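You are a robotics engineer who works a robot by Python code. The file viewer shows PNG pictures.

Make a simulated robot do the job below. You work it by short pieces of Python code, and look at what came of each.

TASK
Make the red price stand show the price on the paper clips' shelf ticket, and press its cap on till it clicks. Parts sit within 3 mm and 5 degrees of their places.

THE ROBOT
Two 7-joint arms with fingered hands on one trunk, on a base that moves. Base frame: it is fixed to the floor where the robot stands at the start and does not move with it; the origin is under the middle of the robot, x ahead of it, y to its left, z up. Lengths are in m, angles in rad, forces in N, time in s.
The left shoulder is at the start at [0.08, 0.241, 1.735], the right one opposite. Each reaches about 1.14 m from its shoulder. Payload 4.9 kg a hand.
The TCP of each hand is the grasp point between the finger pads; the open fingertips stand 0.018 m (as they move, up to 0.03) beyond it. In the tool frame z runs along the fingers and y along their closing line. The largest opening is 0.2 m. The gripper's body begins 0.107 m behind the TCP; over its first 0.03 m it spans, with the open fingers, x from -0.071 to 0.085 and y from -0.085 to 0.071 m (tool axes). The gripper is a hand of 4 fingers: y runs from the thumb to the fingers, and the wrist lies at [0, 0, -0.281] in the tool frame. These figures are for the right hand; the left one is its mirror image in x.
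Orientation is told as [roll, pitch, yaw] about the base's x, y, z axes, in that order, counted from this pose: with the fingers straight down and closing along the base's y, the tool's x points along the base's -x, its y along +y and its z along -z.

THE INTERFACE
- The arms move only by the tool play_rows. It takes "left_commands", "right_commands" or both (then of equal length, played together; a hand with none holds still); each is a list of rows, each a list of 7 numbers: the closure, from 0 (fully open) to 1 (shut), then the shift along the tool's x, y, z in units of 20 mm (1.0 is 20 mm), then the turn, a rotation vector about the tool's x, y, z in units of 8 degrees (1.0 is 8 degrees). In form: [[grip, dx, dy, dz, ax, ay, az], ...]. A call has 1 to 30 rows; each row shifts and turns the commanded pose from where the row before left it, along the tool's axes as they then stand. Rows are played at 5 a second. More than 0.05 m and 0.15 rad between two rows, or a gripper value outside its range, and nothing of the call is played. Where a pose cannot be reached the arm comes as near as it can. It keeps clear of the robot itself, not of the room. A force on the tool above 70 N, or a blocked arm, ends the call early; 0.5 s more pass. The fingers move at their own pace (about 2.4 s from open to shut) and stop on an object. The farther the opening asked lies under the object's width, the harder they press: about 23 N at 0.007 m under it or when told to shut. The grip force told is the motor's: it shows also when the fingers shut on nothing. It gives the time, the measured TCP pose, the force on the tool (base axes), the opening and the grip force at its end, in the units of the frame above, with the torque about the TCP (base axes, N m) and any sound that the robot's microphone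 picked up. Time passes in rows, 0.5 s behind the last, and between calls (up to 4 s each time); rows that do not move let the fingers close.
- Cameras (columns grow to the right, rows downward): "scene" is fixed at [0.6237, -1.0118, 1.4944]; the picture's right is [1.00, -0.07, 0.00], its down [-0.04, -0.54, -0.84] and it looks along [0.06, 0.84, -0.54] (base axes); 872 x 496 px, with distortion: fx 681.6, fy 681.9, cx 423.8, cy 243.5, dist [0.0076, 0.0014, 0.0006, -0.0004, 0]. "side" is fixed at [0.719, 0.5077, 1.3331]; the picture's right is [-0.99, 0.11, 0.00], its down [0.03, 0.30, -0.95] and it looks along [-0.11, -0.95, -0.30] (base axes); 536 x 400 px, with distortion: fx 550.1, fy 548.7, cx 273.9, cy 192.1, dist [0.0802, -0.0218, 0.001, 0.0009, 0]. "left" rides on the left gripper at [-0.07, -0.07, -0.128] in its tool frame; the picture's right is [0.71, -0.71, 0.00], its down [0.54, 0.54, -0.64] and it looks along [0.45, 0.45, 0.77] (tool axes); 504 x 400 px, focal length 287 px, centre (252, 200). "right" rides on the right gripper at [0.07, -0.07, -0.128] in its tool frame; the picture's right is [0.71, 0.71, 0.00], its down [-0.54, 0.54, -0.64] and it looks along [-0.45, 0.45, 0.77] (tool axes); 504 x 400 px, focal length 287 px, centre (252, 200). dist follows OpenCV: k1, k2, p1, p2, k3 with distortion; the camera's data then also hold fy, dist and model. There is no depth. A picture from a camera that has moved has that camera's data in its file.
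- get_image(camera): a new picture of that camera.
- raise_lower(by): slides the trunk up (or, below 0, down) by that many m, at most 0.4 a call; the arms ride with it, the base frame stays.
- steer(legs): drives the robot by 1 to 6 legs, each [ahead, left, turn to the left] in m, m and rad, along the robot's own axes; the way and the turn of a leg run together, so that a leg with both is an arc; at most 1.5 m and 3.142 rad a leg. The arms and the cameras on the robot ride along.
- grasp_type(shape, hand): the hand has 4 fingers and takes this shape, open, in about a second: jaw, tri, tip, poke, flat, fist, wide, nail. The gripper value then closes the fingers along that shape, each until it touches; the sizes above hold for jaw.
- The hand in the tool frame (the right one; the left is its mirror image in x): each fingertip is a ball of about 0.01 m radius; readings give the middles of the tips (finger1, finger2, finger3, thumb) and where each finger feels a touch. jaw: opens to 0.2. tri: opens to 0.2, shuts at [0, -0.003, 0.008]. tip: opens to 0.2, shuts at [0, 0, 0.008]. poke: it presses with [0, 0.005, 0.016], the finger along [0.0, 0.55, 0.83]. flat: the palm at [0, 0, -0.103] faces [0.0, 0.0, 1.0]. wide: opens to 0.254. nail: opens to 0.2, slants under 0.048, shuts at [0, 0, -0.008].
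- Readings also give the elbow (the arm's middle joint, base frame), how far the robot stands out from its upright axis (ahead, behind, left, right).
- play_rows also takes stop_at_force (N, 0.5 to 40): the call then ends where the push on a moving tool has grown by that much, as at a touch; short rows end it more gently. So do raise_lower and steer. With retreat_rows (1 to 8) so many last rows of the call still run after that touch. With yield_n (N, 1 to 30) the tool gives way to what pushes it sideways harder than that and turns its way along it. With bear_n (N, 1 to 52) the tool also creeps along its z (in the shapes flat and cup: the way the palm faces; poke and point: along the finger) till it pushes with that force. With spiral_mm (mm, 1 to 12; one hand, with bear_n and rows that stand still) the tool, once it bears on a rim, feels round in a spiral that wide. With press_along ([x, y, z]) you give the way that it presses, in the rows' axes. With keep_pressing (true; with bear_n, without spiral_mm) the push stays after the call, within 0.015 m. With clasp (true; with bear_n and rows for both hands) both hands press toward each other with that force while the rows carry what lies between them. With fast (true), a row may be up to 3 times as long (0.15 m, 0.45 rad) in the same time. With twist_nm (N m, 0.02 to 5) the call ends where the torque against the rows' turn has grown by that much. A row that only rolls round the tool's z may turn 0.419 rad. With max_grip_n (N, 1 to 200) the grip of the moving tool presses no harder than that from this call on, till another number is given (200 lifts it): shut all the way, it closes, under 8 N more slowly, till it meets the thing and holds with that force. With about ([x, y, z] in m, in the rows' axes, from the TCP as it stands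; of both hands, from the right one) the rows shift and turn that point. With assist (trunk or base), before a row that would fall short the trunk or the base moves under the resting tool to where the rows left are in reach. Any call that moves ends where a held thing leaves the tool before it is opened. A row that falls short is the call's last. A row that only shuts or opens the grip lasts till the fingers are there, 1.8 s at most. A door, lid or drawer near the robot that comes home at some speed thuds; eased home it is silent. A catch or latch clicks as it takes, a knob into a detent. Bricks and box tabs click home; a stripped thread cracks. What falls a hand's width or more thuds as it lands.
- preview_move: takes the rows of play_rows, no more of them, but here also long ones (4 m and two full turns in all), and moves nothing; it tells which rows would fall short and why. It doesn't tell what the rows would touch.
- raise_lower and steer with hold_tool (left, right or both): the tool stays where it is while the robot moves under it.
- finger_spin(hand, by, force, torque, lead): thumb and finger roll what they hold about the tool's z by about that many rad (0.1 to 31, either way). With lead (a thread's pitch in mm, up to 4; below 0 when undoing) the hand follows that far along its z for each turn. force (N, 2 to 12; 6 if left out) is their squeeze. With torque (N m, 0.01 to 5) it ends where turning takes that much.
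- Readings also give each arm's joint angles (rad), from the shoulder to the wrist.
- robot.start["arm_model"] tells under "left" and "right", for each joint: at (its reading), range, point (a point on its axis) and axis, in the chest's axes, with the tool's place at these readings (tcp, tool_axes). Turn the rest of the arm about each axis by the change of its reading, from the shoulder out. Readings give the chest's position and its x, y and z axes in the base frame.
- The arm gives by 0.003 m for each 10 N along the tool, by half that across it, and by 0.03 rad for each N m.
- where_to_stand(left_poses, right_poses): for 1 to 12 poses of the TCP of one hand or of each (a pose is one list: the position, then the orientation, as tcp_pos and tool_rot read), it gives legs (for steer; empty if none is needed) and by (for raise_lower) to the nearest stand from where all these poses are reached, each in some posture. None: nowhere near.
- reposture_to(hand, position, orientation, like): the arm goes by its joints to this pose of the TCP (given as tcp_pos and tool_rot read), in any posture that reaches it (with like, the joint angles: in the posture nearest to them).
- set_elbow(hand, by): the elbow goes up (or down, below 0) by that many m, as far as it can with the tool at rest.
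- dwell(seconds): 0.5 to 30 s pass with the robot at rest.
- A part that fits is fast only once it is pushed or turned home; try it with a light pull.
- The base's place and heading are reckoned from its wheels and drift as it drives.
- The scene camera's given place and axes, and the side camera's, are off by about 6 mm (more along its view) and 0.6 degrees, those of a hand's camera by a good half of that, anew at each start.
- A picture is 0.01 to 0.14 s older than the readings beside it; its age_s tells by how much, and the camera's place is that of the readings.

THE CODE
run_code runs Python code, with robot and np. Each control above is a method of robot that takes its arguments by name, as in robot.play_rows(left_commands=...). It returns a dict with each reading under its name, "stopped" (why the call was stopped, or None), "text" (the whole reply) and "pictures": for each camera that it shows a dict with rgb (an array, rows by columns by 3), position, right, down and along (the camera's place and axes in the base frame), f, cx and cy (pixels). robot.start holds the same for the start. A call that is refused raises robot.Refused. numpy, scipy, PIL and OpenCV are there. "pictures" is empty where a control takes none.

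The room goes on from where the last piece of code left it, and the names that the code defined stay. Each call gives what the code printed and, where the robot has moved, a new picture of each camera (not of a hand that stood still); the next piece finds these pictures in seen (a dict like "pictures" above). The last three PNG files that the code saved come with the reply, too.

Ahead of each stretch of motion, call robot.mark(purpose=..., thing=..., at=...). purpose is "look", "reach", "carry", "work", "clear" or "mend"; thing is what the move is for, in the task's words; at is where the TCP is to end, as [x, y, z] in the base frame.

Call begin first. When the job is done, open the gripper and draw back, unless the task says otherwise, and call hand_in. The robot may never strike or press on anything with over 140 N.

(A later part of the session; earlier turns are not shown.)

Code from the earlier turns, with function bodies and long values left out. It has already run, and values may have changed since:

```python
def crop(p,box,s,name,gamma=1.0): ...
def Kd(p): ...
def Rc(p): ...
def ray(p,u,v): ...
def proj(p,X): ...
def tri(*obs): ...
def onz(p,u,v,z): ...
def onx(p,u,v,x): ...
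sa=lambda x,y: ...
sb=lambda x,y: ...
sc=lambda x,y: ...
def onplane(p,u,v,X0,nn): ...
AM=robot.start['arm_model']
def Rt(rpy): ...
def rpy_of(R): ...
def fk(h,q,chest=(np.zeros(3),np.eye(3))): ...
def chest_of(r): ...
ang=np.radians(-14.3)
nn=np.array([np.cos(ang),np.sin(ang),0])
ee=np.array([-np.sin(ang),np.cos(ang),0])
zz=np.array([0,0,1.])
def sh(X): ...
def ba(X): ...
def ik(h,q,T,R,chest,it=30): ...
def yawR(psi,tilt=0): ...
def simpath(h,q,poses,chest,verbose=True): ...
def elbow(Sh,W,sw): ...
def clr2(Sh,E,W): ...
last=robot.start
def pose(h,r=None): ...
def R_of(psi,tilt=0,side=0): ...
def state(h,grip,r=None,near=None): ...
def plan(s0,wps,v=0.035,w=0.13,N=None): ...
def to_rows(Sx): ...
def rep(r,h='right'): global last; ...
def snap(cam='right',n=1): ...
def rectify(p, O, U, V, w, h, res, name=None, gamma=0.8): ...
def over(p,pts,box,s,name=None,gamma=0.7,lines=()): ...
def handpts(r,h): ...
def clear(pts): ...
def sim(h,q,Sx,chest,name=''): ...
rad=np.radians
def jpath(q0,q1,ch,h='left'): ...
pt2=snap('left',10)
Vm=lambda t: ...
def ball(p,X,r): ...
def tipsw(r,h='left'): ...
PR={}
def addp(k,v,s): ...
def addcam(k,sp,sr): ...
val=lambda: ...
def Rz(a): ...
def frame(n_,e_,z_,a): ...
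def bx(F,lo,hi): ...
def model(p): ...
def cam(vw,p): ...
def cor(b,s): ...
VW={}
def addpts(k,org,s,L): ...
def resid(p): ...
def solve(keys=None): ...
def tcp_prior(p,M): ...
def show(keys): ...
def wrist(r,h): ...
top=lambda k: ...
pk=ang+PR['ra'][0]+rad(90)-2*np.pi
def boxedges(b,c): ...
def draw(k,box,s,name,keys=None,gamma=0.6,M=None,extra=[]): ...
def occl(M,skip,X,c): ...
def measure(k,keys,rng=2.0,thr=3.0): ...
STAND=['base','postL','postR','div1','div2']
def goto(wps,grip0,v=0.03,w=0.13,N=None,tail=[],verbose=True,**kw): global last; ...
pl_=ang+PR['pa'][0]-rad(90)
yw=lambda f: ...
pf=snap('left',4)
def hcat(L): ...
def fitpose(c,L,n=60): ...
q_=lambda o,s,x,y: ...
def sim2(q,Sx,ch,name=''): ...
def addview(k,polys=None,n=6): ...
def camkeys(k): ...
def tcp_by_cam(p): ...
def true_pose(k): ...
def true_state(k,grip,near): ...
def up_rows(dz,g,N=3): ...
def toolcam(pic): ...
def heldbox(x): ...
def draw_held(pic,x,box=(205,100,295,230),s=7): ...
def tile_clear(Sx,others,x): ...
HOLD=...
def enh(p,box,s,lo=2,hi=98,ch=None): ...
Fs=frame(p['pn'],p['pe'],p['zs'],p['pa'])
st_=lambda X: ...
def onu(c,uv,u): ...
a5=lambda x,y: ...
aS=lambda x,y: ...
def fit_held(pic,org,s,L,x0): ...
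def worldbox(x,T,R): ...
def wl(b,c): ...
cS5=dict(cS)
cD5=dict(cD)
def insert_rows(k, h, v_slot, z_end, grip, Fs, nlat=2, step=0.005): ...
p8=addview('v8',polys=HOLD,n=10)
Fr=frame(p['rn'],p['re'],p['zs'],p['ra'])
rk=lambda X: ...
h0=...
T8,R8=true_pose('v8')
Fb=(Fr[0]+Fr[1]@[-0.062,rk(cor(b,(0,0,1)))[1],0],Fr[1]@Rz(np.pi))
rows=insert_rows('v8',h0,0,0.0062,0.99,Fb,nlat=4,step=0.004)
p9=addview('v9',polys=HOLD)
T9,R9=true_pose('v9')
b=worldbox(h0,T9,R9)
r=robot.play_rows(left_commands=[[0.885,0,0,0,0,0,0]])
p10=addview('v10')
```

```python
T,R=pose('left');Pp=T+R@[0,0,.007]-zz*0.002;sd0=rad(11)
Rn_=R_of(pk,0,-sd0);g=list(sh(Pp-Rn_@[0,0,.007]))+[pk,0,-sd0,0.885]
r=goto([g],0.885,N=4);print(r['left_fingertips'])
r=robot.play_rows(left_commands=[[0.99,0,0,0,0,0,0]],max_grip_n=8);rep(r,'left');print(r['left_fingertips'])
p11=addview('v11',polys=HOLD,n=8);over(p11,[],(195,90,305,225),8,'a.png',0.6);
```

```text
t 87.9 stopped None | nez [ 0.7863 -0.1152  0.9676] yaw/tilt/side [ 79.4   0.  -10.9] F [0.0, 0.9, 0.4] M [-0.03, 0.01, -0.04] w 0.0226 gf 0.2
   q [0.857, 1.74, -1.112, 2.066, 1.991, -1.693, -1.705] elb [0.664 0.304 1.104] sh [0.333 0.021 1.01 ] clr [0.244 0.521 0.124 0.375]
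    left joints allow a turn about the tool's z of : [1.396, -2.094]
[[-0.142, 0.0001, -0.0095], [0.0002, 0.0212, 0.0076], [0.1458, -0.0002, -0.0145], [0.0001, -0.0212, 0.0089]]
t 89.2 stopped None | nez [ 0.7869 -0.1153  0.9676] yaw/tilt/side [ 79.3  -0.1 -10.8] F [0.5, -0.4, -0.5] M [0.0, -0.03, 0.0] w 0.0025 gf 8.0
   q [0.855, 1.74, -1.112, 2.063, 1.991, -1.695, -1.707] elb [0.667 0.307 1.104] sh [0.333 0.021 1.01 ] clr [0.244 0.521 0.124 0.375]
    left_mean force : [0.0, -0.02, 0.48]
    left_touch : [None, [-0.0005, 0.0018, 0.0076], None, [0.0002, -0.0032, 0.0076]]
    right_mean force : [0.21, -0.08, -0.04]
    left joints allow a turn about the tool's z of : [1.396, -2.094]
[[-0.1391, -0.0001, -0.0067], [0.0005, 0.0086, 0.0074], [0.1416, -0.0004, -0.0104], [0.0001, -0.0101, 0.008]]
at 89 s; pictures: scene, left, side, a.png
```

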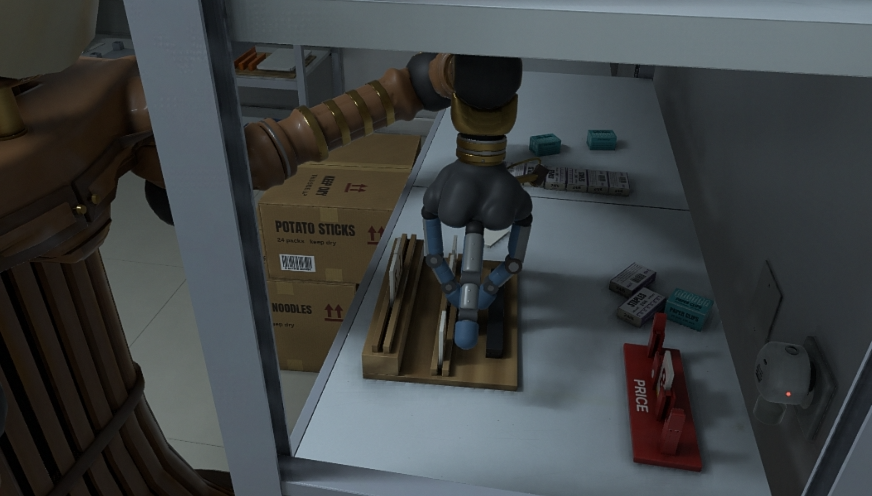

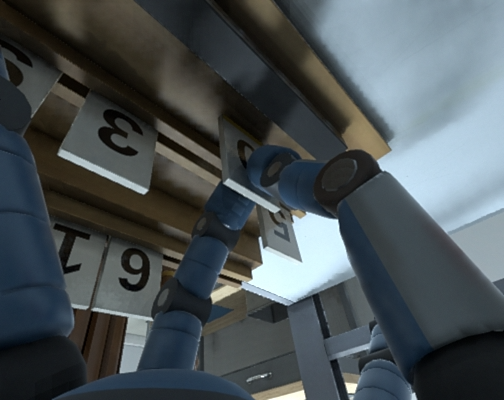

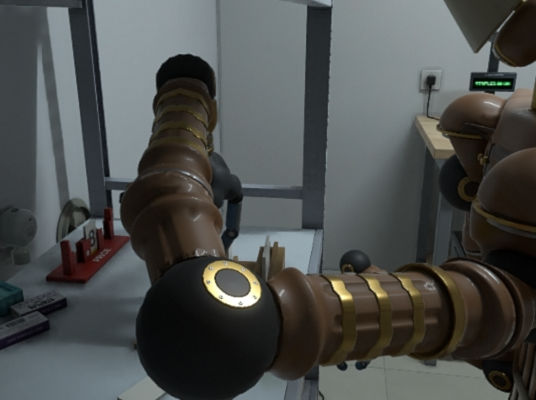

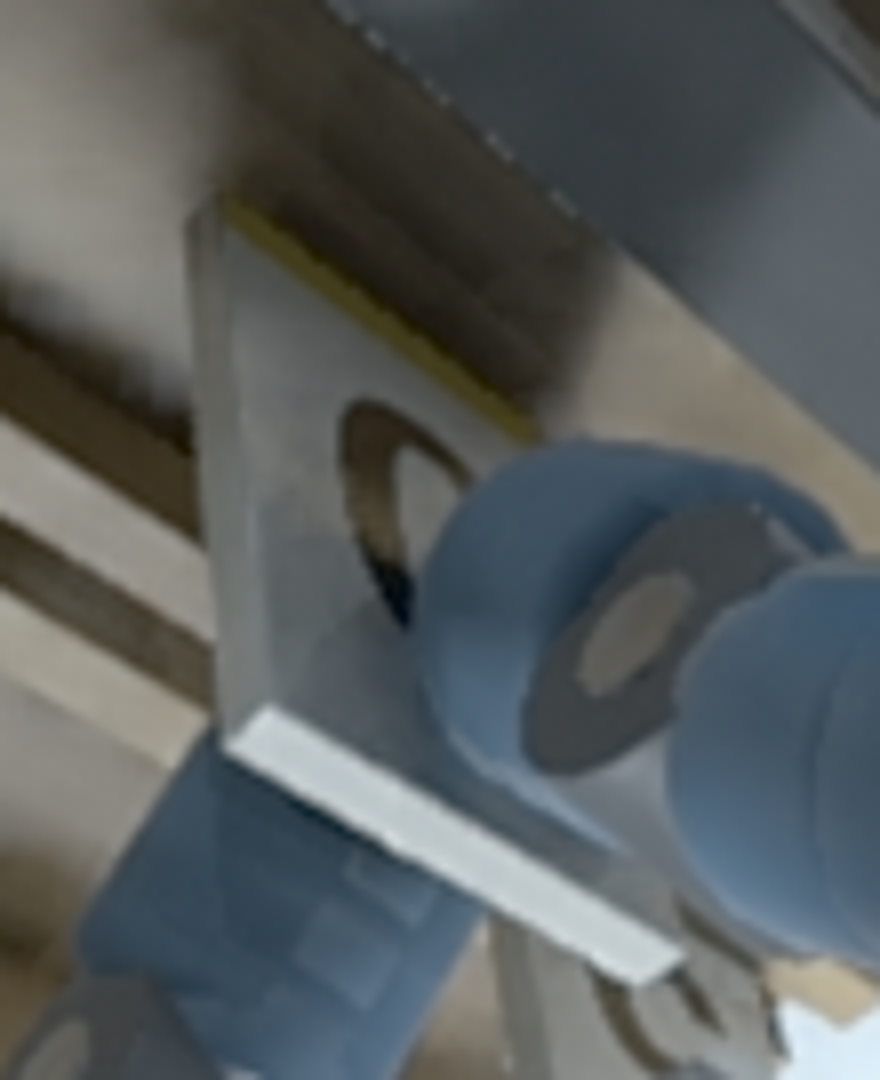

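```python
h0=fit_held(p11,(195,90),8,[((-1,-1,-1),270,703),((-1,1,-1),224,745),((1,-1,-1),685,955),((1,1,-1),638,988),((-1,-1,1),224,195),((-1,1,1),187,228)],[0,-0.0007,-.006,0,rad(-11),0])
p=val();M=model(p)
def hover(h,v_,zb,side):
    R=R_of(pl_,0,side);return list(sh(Fs[0]+Fs[1]@[0,v_,zb]-R@cor(heldbox(h),(0,0,1))))
H=hover(h0,-0.052,0.057,sd0);print(H)
s0=state('left',.99,near=pk)
wps=[[0.788,-0.115,1.0,pk,0,-sd0,.99],[0.81,-0.125,1.021,yw(.08),0,-sd0*.8,.99],[0.87,-0.18,1.024,yw(.5),0,0,.99],[0.945,H[1]+.012,1.02,yw(.92),0,sd0*.9,.99],[0.985,H[1],H[2]+.002,pl_,0,sd0,.99],H+[pl_,0,sd0,.99]]
rows,Sx=plan(s0,wps,v=0.024,w=0.155);print(len(rows))
print(tile_clear(Sx,['cap','t5'],h0),tile_clear(Sx,['postR'],h0));sim2(last['left_joint angles'],Sx,chest_of(last))
def idle_clear(Sx,keys,tips=((-.12,0,.005),(.124,0,.005),(-.145,0,-.012),(.145,0,-.012))):
    M=model(val());best=(9,)
    for s in Sx:
        G=np.array(tips)@R_of(*s[3:6]).T+ba(s[:3])
        for k in keys:
            o,Rb,h=M[k];d=np.linalg.norm(np.maximum(np.abs((G-o)@Rb)-h,0),axis=1).min()-.011
            if d<best[0]: best=(round(float(d),4),k,s[:3].round(3))
    return best
print(idle_clear(Sx,['t1','t6','t9','t3','t5','postL','postR','cap']))
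cD=cam(VW['side'],p);print('post foot',sh(onz(cD,302,227,p['zs'])),sh(onz(cD,105,218,p['zs'])))
t=robot.preview_move(left_commands=rows[:30])['text'];print(t[:80])
```

```text
held top mm [ 1.4  0.3 -6.2] rot deg [-0.1 -9.6 -0.5] bottom [-8.6  0.4 53. ] res 0.9
[np.float64(1.0197112158251802), np.float64(-0.2608427520413182), np.float64(1.0157792166469084)]
30
(0.021, 'cap', array([ 0.787, -0.115,  0.984])) (0.0036, 'postR', array([ 1.015, -0.261,  1.016]))
       [ 0.03  2.07 -1.84  0.88  1.99 -1.85  0.84] err 0.000 elb [ 0.73 -0.03  1.22] z 1.11-1.25 min clr [0.1   0.397 0.063 0.29 ]
(0.0148, 'cap', array([ 0.787, -0.115,  0.968]))
post foot [ 0.6528 -0.4215  0.9051] [ 1.084  -0.4101  0.9051]
every row is in reach
left fingertips at the last pose, as now bent (base frame)
at 89 s; pictures: scene, side
```

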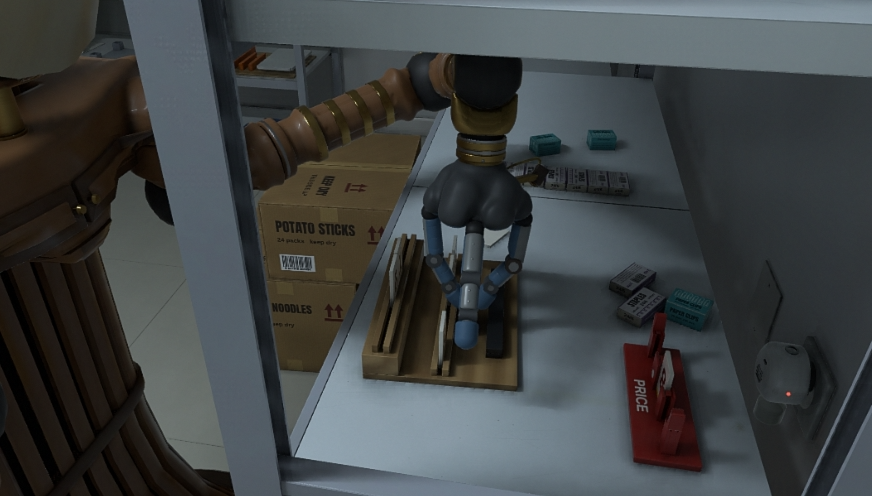

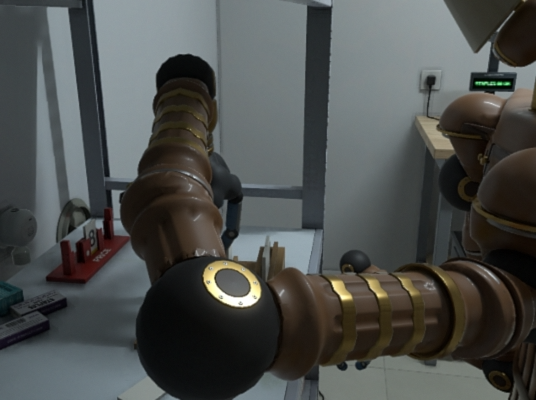

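```python
robot.mark(purpose="carry",thing="digit tile 0",at=list(map(float,ba([1.020,-0.262,0.968]))))
r=robot.play_rows(left_commands=rows);rep(r,'left');print(r['left_fingertips'])
p12=addview('v12',polys=HOLD,n=10);s12=snap('scene',6);d12=snap('side',6)
def plane(c,a,b):
    o,r1=ray(c,*a);_,r2=ray(c,*b);m=np.cross(r1,r2);return m,m@o
cS=cam(VW['scene'],val());m1,k1=plane(cS,(285,457),(470,492));m2,k2=plane(cD,(110,177.5),(300,184.5))
print('rail top edge',[sh(np.linalg.solve(np.array([m1,m2,nn]),[k1,k2,x])) for x in (.7,.8)])
hcat([draw('v12',(130,0,400,300),3,None,keys=STAND),draw_held(p12,h0,s=6)]).save('a.png')
```

```text
t 96.4 stopped None | nez [ 1.0188 -0.2625  1.0154] yaw/tilt/side [-104.3    0.1   11.1] F [-0.2, 0.2, -0.3] M [0.01, -0.01, 0.0] w 0.0024 gf 8.2
   q [0.061, 2.039, -1.721, 0.916, 1.906, -1.887, 0.883] elb [ 0.735 -0.017  1.206] sh [0.334 0.021 1.01 ] clr [0.162 0.407 0.074 0.323]
    left_touch : [None, [-0.0001, 0.0015, 0.008], None, [0.0006, -0.0027, 0.0076]]
    left joints allow a turn about the tool's z of : [3.84, -2.094]
[[-0.1161, -0.0005, 0.0062], [0.0007, 0.0106, 0.008], [0.1163, 0.0005, 0.0054], [0.0006, -0.0096, 0.0065]]
rail top edge [array([ 0.7   , -0.4326,  0.9955]), array([ 0.8   , -0.4361,  0.9934])]
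at 96 s; pictures: scene, left, side, a.png
```

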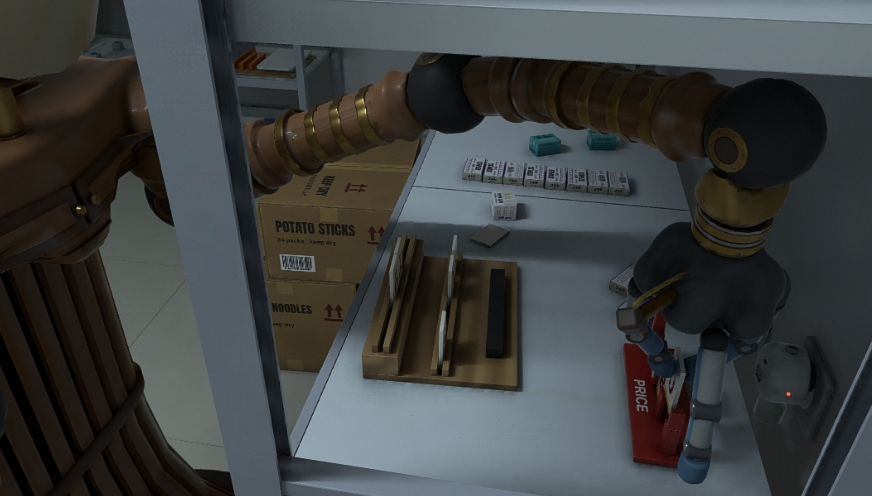

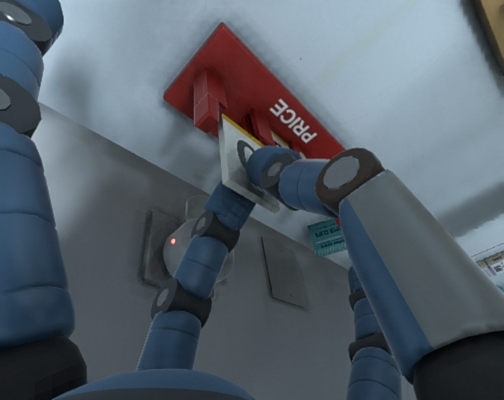

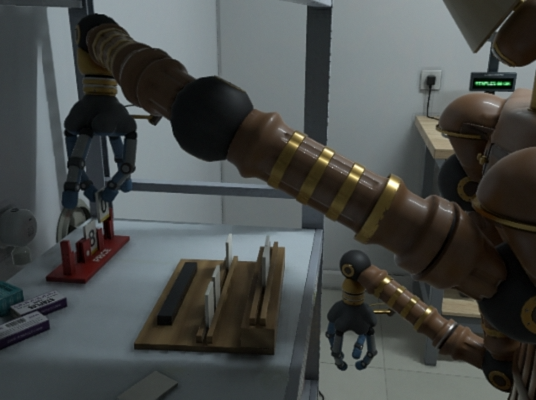

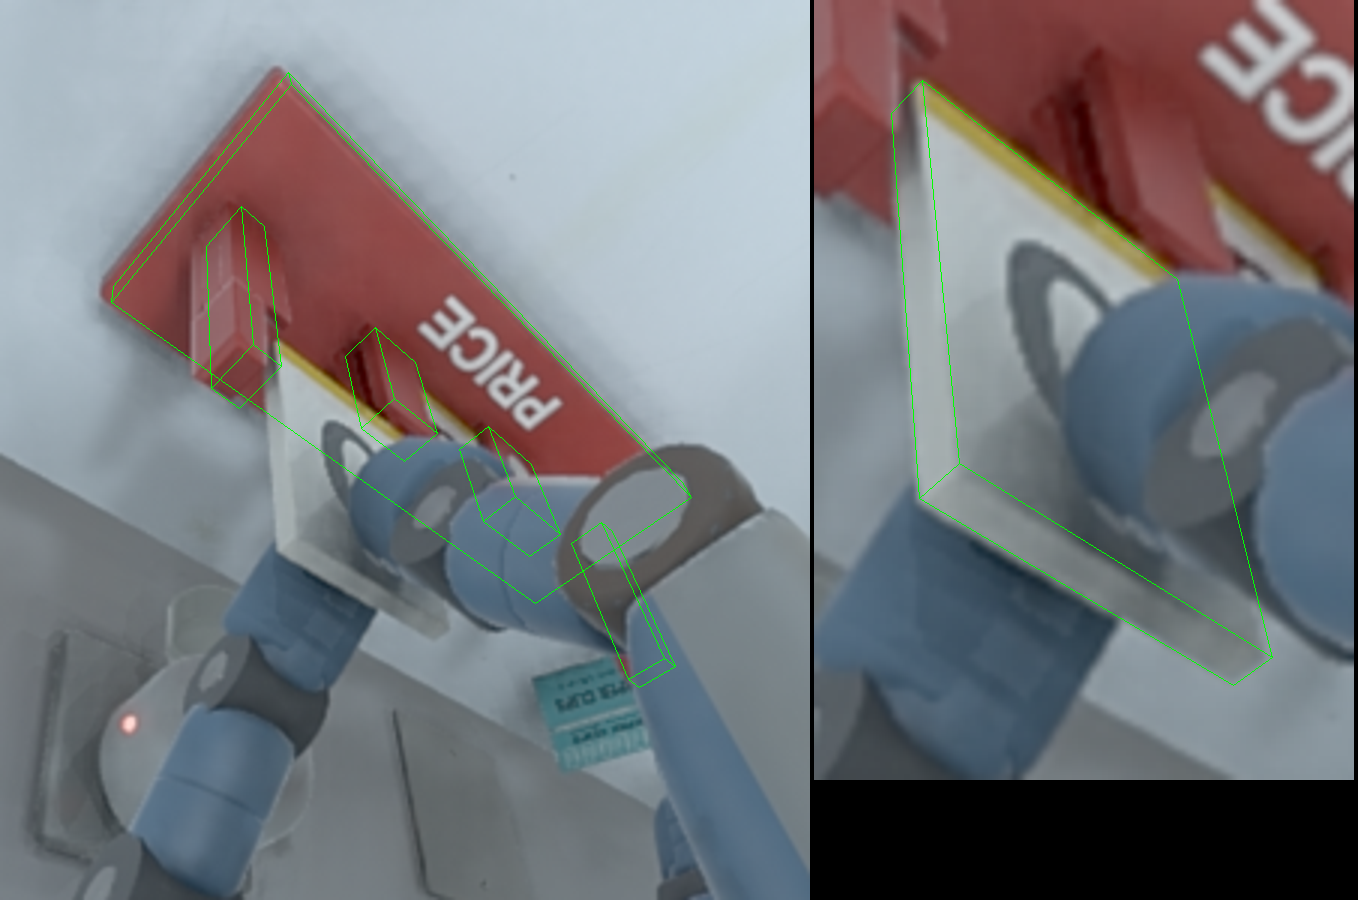

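```python
for i in range(3): PR[f'sv12_t{i}'][2]=.0025;PR[f'sv12_r{i}'][2]=rad(.15)
VW['v12']['polys']=HOLD+[[(215,110),(265,140),(280,215),(220,185)]]
addpts('v12',(130,0),3,[('base',(-1,-1,-1),279,65),('base',(1,-1,1),101,295),('postR',(1,-1,1),193,376)])
solve(camkeys('sv12'));VW['v12']['pts']=[]
for it in range(2):
    print(measure('v12',['base','postR'],2.0));solve(camkeys('sv12'))
show(camkeys('sv12'))
T12,R12=true_pose('v12');print(sh(T12));b=worldbox(h0,T12,R12)
print('bottom',(st_(cor(b,(0,0,1)))*1e3).round(1),'top',(st_(cor(b,(0,0,-1)))*1e3).round(1))
cS5['rgb']=s12['rgb'];cD5['rgb']=d12['rgb'];M=model(val())
hcat([draw('v12',(155,10,305,160),4,None,keys=STAND),over(cS5,[],(620,335,710,480),5,None,0.5,lines=wl(b,cS5)+wl(M['base'],cS5)),over(cD5,[],(45,180,135,290),6,None,0.5,lines=wl(b,cD5)+wl(M['base'],cD5))]).save('a.png')
```

```text
rms 0.45164530341963 n 1497
54
rms 0.4615028565572124 n 1545
46
rms 0.4600948428391285 n 1537
sv12_t0 3.9±0.5, sv12_t1 2.7±0.5, sv12_t2 0.5±1.0, sv12_r0 -2.6±2.4, sv12_r1 3.0±1.9, sv12_r2 0.9±2.2
[ 1.0162 -0.2612  1.0162]
bottom [ -3.4 -52.5  57.5] top [ -3.6 -53.9 117.5]
at 96 s; pictures: a.png
```

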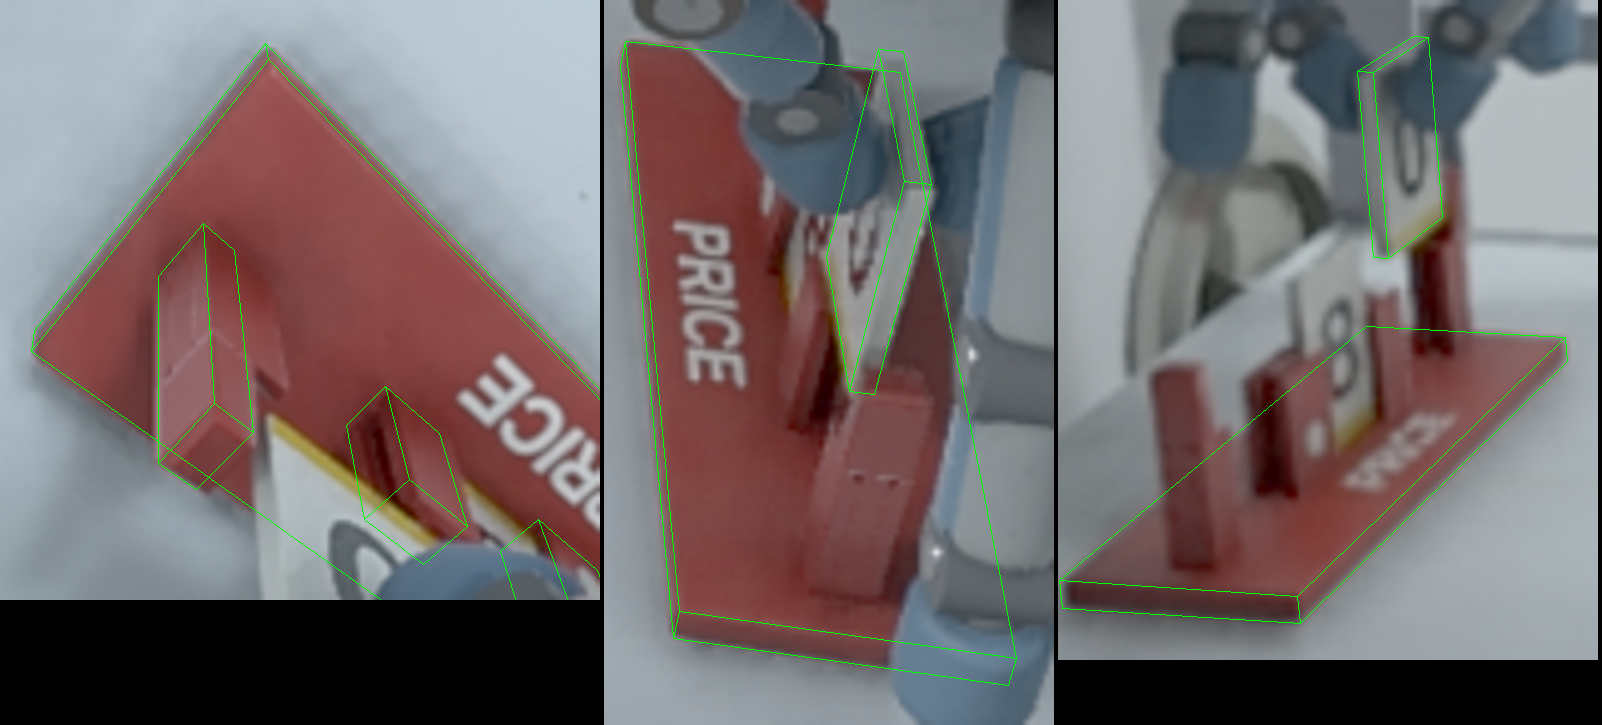

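```python
rows=insert_rows('v12',h0,-0.0548,0.0070,0.99,Fs)
r=robot.play_rows(left_commands=rows,stop_at_force=2.5);rep(r,'left');print(r['left_fingertips'])
p13=addview('v13',polys=HOLD)
T,R=true_pose('v13');b=worldbox(h0,T,R);print('bottom',(st_(cor(b,(0,0,1)))*1e3).round(1))
hcat([over(p13,[],(140,0,340,260),2.6,None,0.6),over(snap('scene',3),[],(615,310,735,496),4,None,0.5),over(snap('side',3),[],(45,195,135,290),6,None,0.5)]).save('a.png')
```

```text
shift [ 3.5 -1.1  0. ] turn [-1.3  0.1 -0.8] down 50.5
t 99.9 stopped stopped in row 13 (left hand): the force on the tool changed by as much as was asked; the commanded pose now lies on the row's line, as far along as the tool got | nez [ 1.0224 -0.2627  0.9676] yaw/tilt/side [-105.3   -0.2    9.6] F [0.9, 1.6, 2.1] M [0.0, 0.01, -0.02] w 0.0015 gf 8.0
   q [0.103, 1.993, -1.726, 0.998, 1.906, -1.806, 0.902] elb [ 0.75  -0.002  1.186] sh [0.333 0.022 1.01 ] clr [0.181 0.425 0.121 0.336]
    left_touch : [None, [-0.0002, 0.002, 0.0077], None, [-0.0001, -0.003, 0.0079]]
    left joints allow a turn about the tool's z of : [3.84, -2.094]
    stopped in row 13 (left hand) : the force on the tool changed by as much as was asked; the commanded pose now lies on the row's line, as far along as the tool got
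[[-0.1161, -0.0005, 0.0062], [0.0007, 0.0106, 0.008], [0.1163, 0.0005, 0.0054], [0.0006, -0.0096, 0.0065]]
bottom [  1.8 -55.6   8.3]
at 100 s; pictures: scene, left, side, a.png
```

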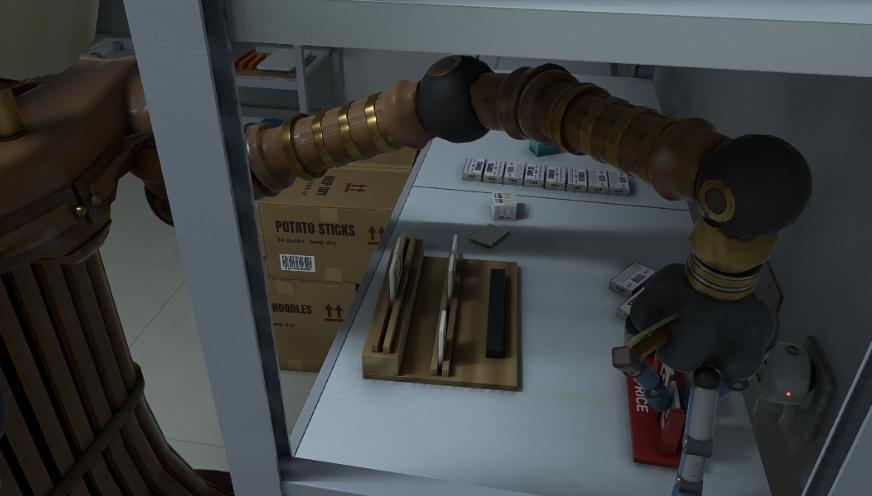

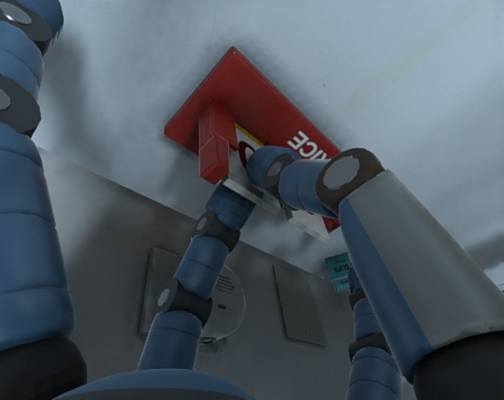

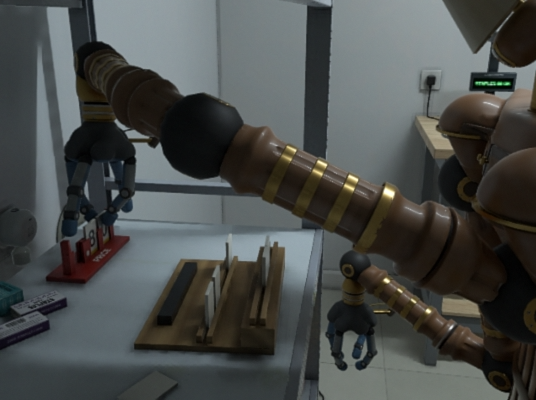

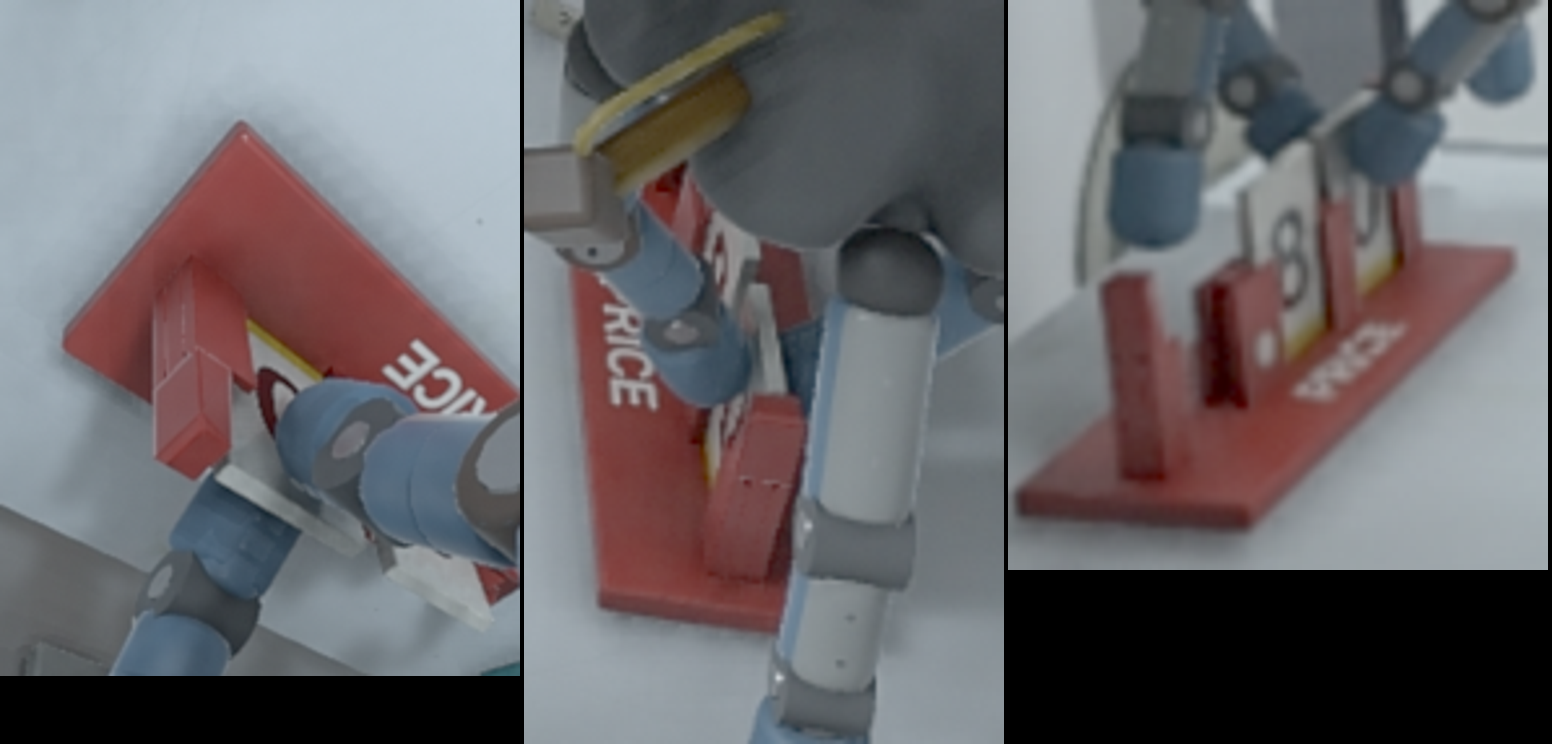

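```python
robot.mark(purpose="clear",thing="digit tile 0",at=list(map(float,ba([1.02,-0.255,1.005]))))
s0=state('left',.88,near=pl_)
rows,Sx=plan(s0,[[s0[0],s0[1]+0.001,s0[2]+0.015,s0[3],0,rad(8),.88],[s0[0]-0.002,s0[1]+0.008,1.008,s0[3],0,rad(3),.88]],N=4)
r=robot.play_rows(left_commands=[[0.88,0,0,0,0,0,0]]+rows);rep(r,'left')
s14=snap('scene',4);d14=snap('side',4)
hcat([over(s14,[],(595,250,735,480),4,None,0.5),over(d14,[],(0,195,135,350),6,None,0.5)]).save('a.png')
# postures for a level pinch at the shelf's front
c0,C0=chest_of(last);Rh=R_of(pl_+rad(.2),rad(90),0);rg=np.array(AM['left']['range']);rs=np.random.RandomState(1)
for dz,dn in [(0,0),(0.2,0),(0.38,0),(0,-.35),(0.15,-.2)]:
    ch=(c0+zz*dz+nn*dn,C0);sol=[]
    for i in range(40):
        q,e_=ik('left',rg[:,0]+rs.rand(7)*(rg[:,1]-rg[:,0]),ba([.58,.17,.9075]),Rh,ch,60)
        m=np.minimum(q-rg[:,0],rg[:,1]-q).min()
        if e_<1e-3 and q[1]>0: sol.append((m,q,sh(fk('left',q,ch)[2][3])))
    sol.sort(key=lambda a:-a[0]);print(dz,dn,len(sol))
    for m,q,E in sol[:3]: print('   %.2f'%m,q.round(2),E.round(2))
```

```text
t 102.2 stopped None | nez [ 1.0221 -0.2549  1.0063] yaw/tilt/side [-105.3    0.1    3.1] F [-0.2, -1.0, 0.2] M [0.01, 0.03, -0.04] w 0.0251 gf 0.1
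   q [0.178, 2.016, -1.63, 1.019, 1.946, -1.789, 0.894] elb [0.741 0.026 1.201] sh [0.334 0.022 1.01 ] clr [0.168 0.448 0.077 0.358]
    left joints allow a turn about the tool's z of : [3.84, -2.094]
0 0 0
0.2 0 0
0.38 0 0
0 -0.35 5
   0.10 [ 0.08  0.15  0.43  2.47  0.51 -1.12 -0.31] [0.09 0.04 0.57]
   0.10 [ 0.87  0.15 -0.4   2.47  0.49 -1.06 -0.19] [0.07 0.09 0.57]
   0.10 [-0.5   0.27  1.08  2.47  0.53 -1.21 -0.48] [ 0.12 -0.02  0.58]
0.15 -0.2 1
   0.03 [-1.32  0.66  2.47  2.54 -2.06  1.39  1.97] [ 0.21 -0.22  0.79]
at 102 s; pictures: scene, left, side, a.png
```

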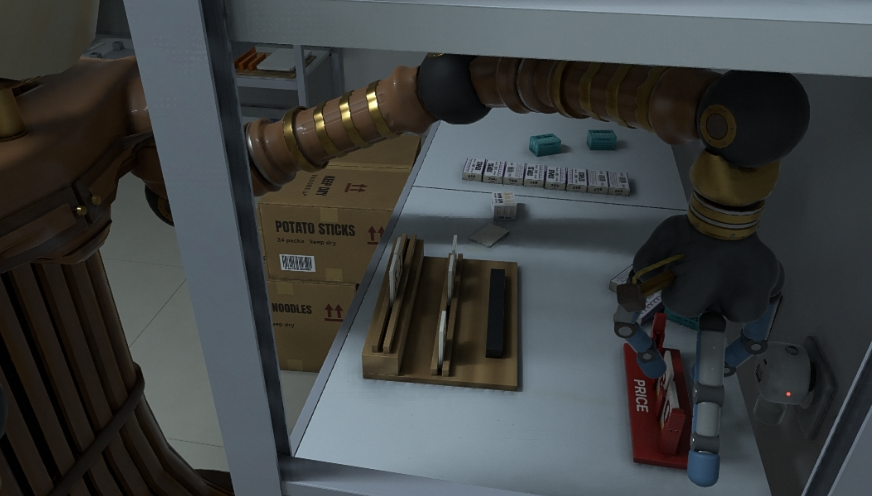

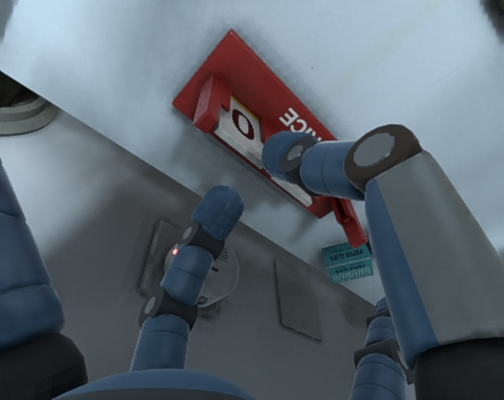

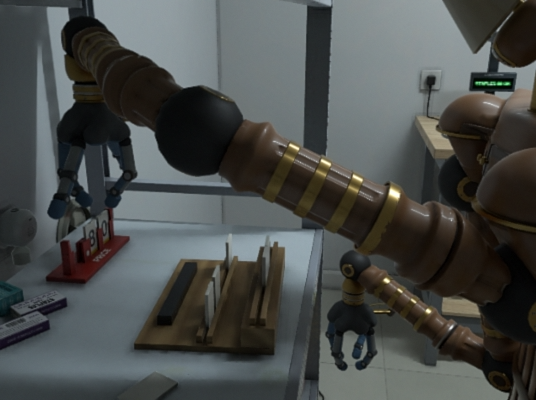

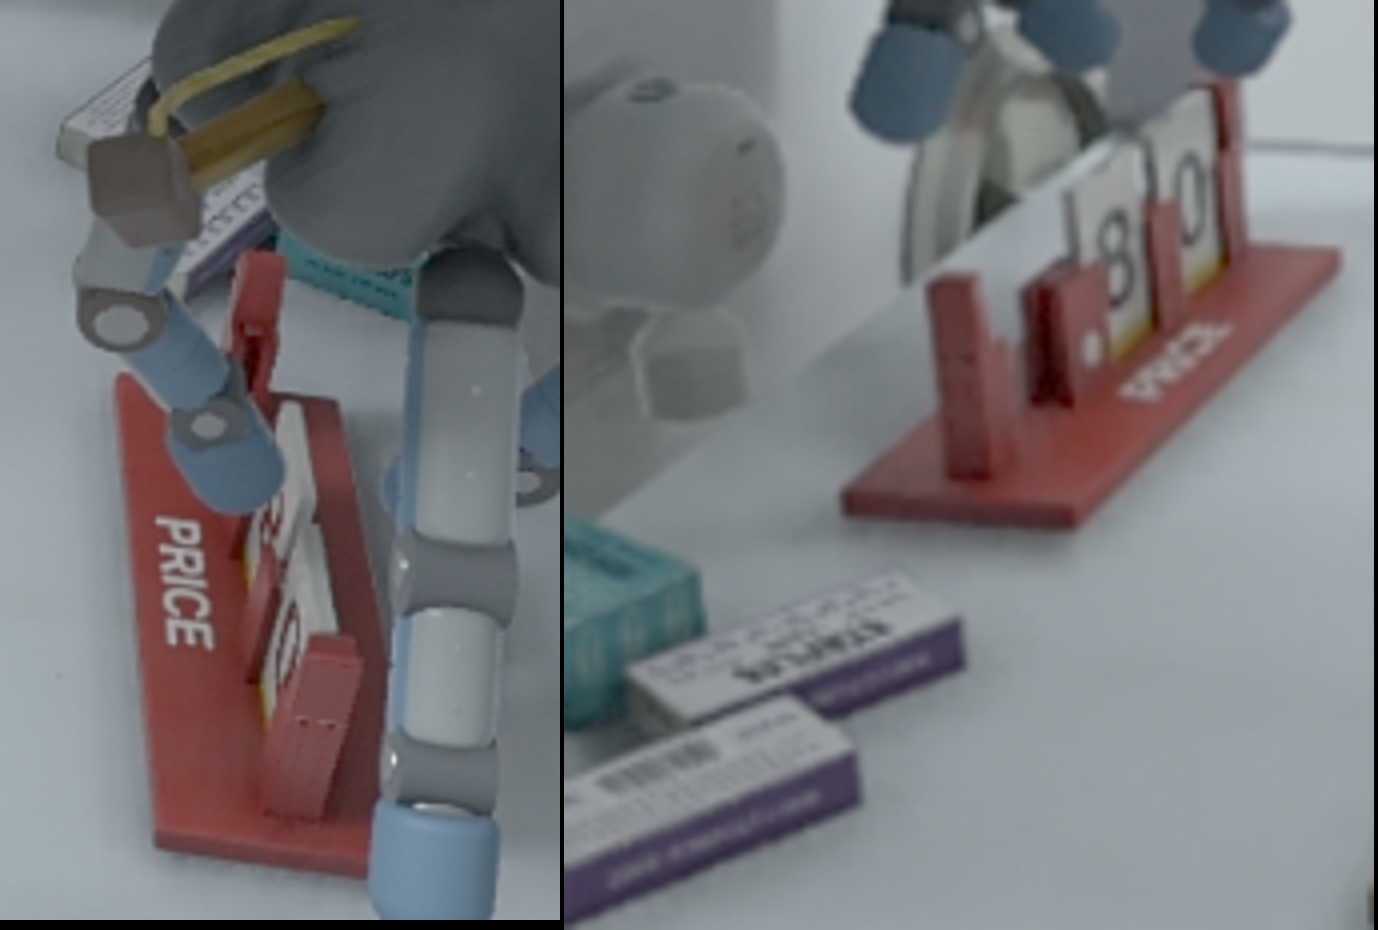

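```python
upaz=rad(62.5);C2=np.array([0.788,0.1365]);dn_=-np.array([np.cos(upaz),np.sin(upaz)])
Pc=C2+0.012*dn_;psi0=ang+upaz+rad(45)-rad(270);print(Pc,np.degrees(psi0))
robot.mark(purpose="mend",thing="fallen digit tile 2",at=list(map(float,ba([Pc[0],Pc[1],0.927]))))
s0=state('left',.88,near=pl_)
rows,Sx=plan(s0,[[0.97,-0.19,1.012,pl_-0.15,0,0,.88],[Pc[0]+0.01,Pc[1]-0.01,1.005,psi0,0,0,.7]],v=0.036)
sim2(last['left_joint angles'],Sx,chest_of(last));print(len(rows),idle_clear(Sx,['t1','t6','t9','t3','t5','postL','postR'],((-.145,0,-.012),(.145,0,-.012),(0,.03,.008),(0,-.03,.008))))
t=robot.preview_move(left_commands=rows)['text'];print(t[:60])
if t.startswith('every'):
    r=robot.play_rows(left_commands=rows);rep(r,'left')
    r=robot.grasp_type(shape='jaw',hand='left');rep(r,'left')
    p15=addview('v15',polys=[[(0,0),(85,0),(60,150),(80,340),(0,400)],[(420,0),(504,0),(504,400),(420,400),(445,150)],[(120,252),(165,252),(155,400),(95,400)],[(340,252),(385,252),(405,400),(350,400)],[(80,370),(260,370),(260,400),(80,400)]])
    draw('v15',(0,0,504,400),2.5,'a.png',keys=['board','step','t9','cap']);
```

```text
[0.7825 0.1259] -176.79999999999998
       [ 1.22  1.8  -1.08  1.98  2.   -1.91 -0.32] err 0.000 elb [0.54 0.4  1.13] z 1.13-1.21 min clr [0.137 0.451 0.075 0.361]
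15 (0.0169, 't1', array([0.821, 0.054, 1.008]))
every row is in reach
left fingertips at the last pose, as n
t 106.2 stopped None | nez [0.7925 0.1156 1.0059] yaw/tilt/side [-176.8    0.2    0.1] F [-0.4, 0.3, -0.2] M [0.01, 0.0, -0.01] w 0.0594 gf 0.2
   q [1.271, 1.883, -1.121, 1.984, 2.047, -1.827, -0.363] elb [0.516 0.399 1.166] sh [0.332 0.023 1.009] clr [0.208 0.524 0.081 0.55 ]
    left joints allow a turn about the tool's z of : [2.618, -3.491]
t 107.1 stopped None | nez [0.7925 0.1156 1.0059] yaw/tilt/side [-176.8    0.2    0.1] F [0.1, 0.3, 0.2] M [-0.02, 0.0, 0.04] w 0.1893 gf 0.1
   q [1.271, 1.883, -1.121, 1.984, 2.047, -1.827, -0.363] elb [0.516 0.401 1.162] sh [0.332 0.023 1.009] clr [0.208 0.524 0.081 0.55 ]
at 107 s; pictures: scene, left, side, a.png
```

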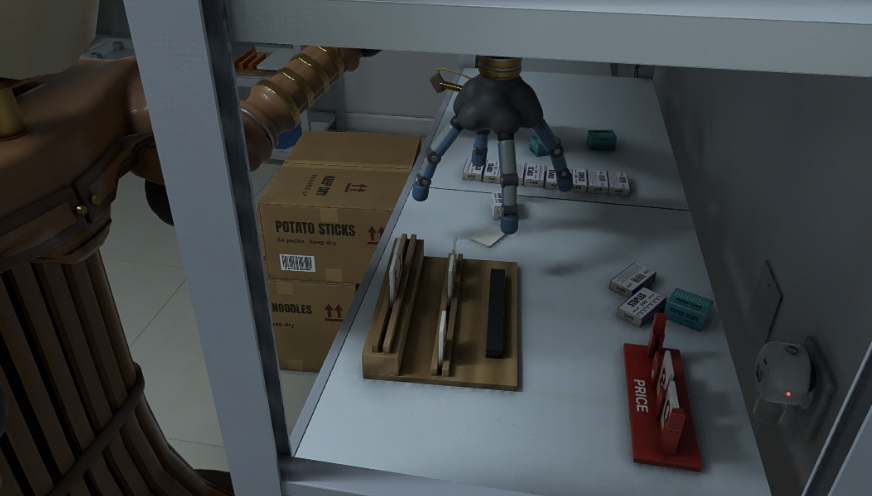

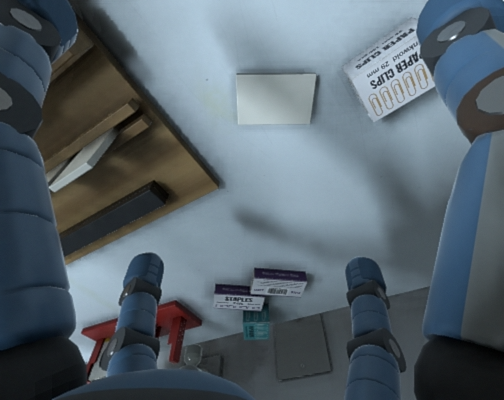

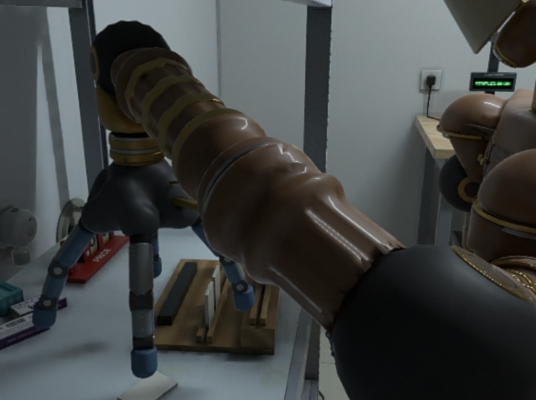

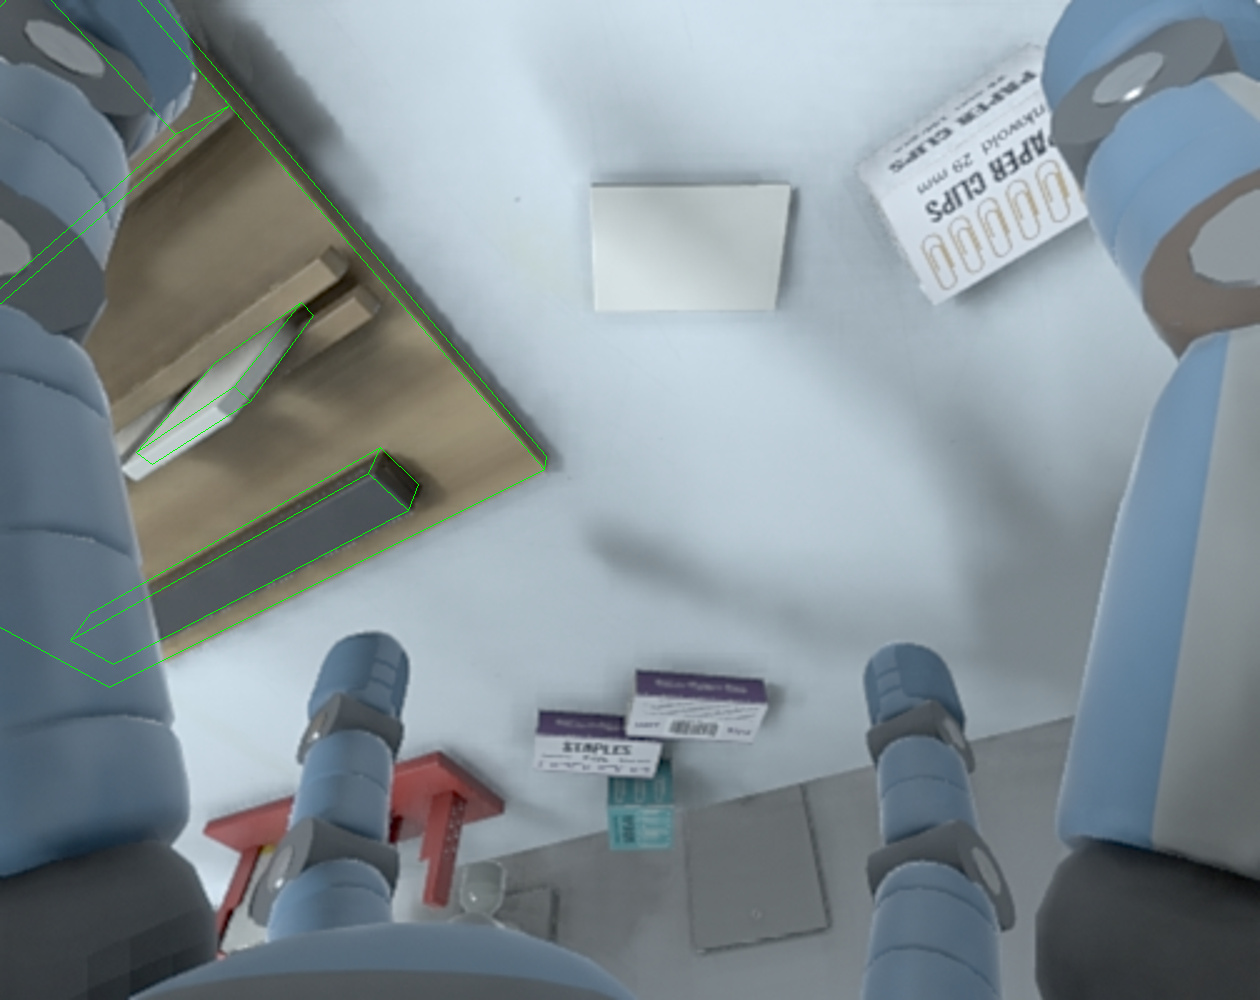

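```python
for i in range(3): PR[f'sv15_t{i}'][2]=.0015
for it in range(2):
    measure('v15',['board','step','cap'],2.0);solve(camkeys('sv15'))
p=val();zs=p['zs'];c=cam(VW['v15'],p)
Cn=np.array([sh(onz(c,*q_((0,0),2.5,x,y),zs+.005)) for x,y in [(591,185),(790,185),(776,310),(595,310)]]);C2=Cn.mean(0)[:2]
u_=(Cn[1]-Cn[0]+Cn[2]-Cn[3]);upaz=np.arctan2(u_[1],u_[0]);print(Cn.round(4),C2,np.degrees(upaz),np.linalg.norm(Cn-np.roll(Cn,-1,0),axis=1))
print('true',sh(true_pose('v15')[0]))
ims=[]
for c_,e0 in [(cam(VW['v2'],p),0.09),(cam(dict(pic=pf,corr=['mount']),p),0.14),(cam(VW['v1'],p),0.17),(cam(dict(pic=pt2,corr=['mount'],old=True),p),0.33),(cam(VW['scene'],p),0.2)]:
    im=rectify(c_,ba([0.595,e0,zs]),nn,-ee,.06,.08,.0002,None,0.8).copy();im[::5,25::50]=(255,0,0);ims.append(im)
hcat(ims).save('a.png')
```

```text
rms 0.4557266279052817 n 1591
rms 0.4550211258142428 n 1594
[[0.7567 0.1197 0.9101]
 [0.7837 0.1711 0.9101]
 [0.8187 0.1539 0.9101]
 [0.7913 0.1015 0.9101]] [0.7876 0.1366] 62.36218755827974 [0.0581 0.0391 0.0592 0.039 ]
true [0.7899 0.1154 1.0055]
at 107 s; pictures: a.png
```

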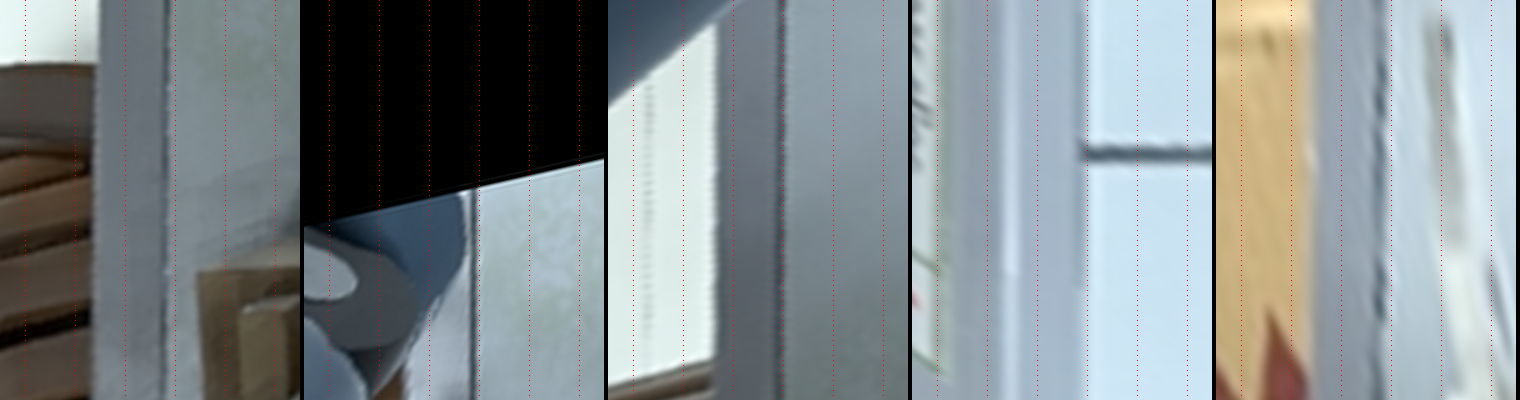

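```python
dn_=-np.array([np.cos(upaz),np.sin(upaz)]);Pc=C2+0.011*dn_;psi0=ang+upaz+rad(45)-rad(270)
s0=true_state('v15',0.9,psi0)
Sx=np.array([s0]+[np.r_[s0[:2]+(Pc-s0[:2])*min(1,(i+1)/7),z,psi0,0,0,.9] for i,z in enumerate([1.004,1.002,0.999,0.996,0.992,0.987,0.980,0.970,0.958,0.947,0.940,0.937])])
r=robot.play_rows(left_commands=to_rows(Sx),max_grip_n=8);rep(r,'left');print(r['left_fingertips'])
p16=addview('v16',n=4)
over(p16,[],(160,90,350,280),4,'a.png',0.6);
```

```text
t 110.1 stopped None | nez [0.7837 0.1289 0.9359] yaw/tilt/side [-176.8    0.2    0.1] F [-0.1, -0.2, -0.3] M [-0.02, 0.0, 0.01] w 0.0234 gf 0.0
   q [1.335, 1.852, -1.237, 2.089, 1.979, -1.705, -0.382] elb [0.495 0.417 1.144] sh [0.332 0.023 1.009] clr [0.233 0.524 0.149 0.561]
    left joints allow a turn about the tool's z of : [2.618, -3.491]
[[-0.0197, 0.0005, 0.0079], [0.0002, 0.0198, 0.0082], [0.0197, 0.0002, 0.008], [0.0004, -0.0232, 0.0086]]
at 110 s; pictures: scene, left, side, a.png
```

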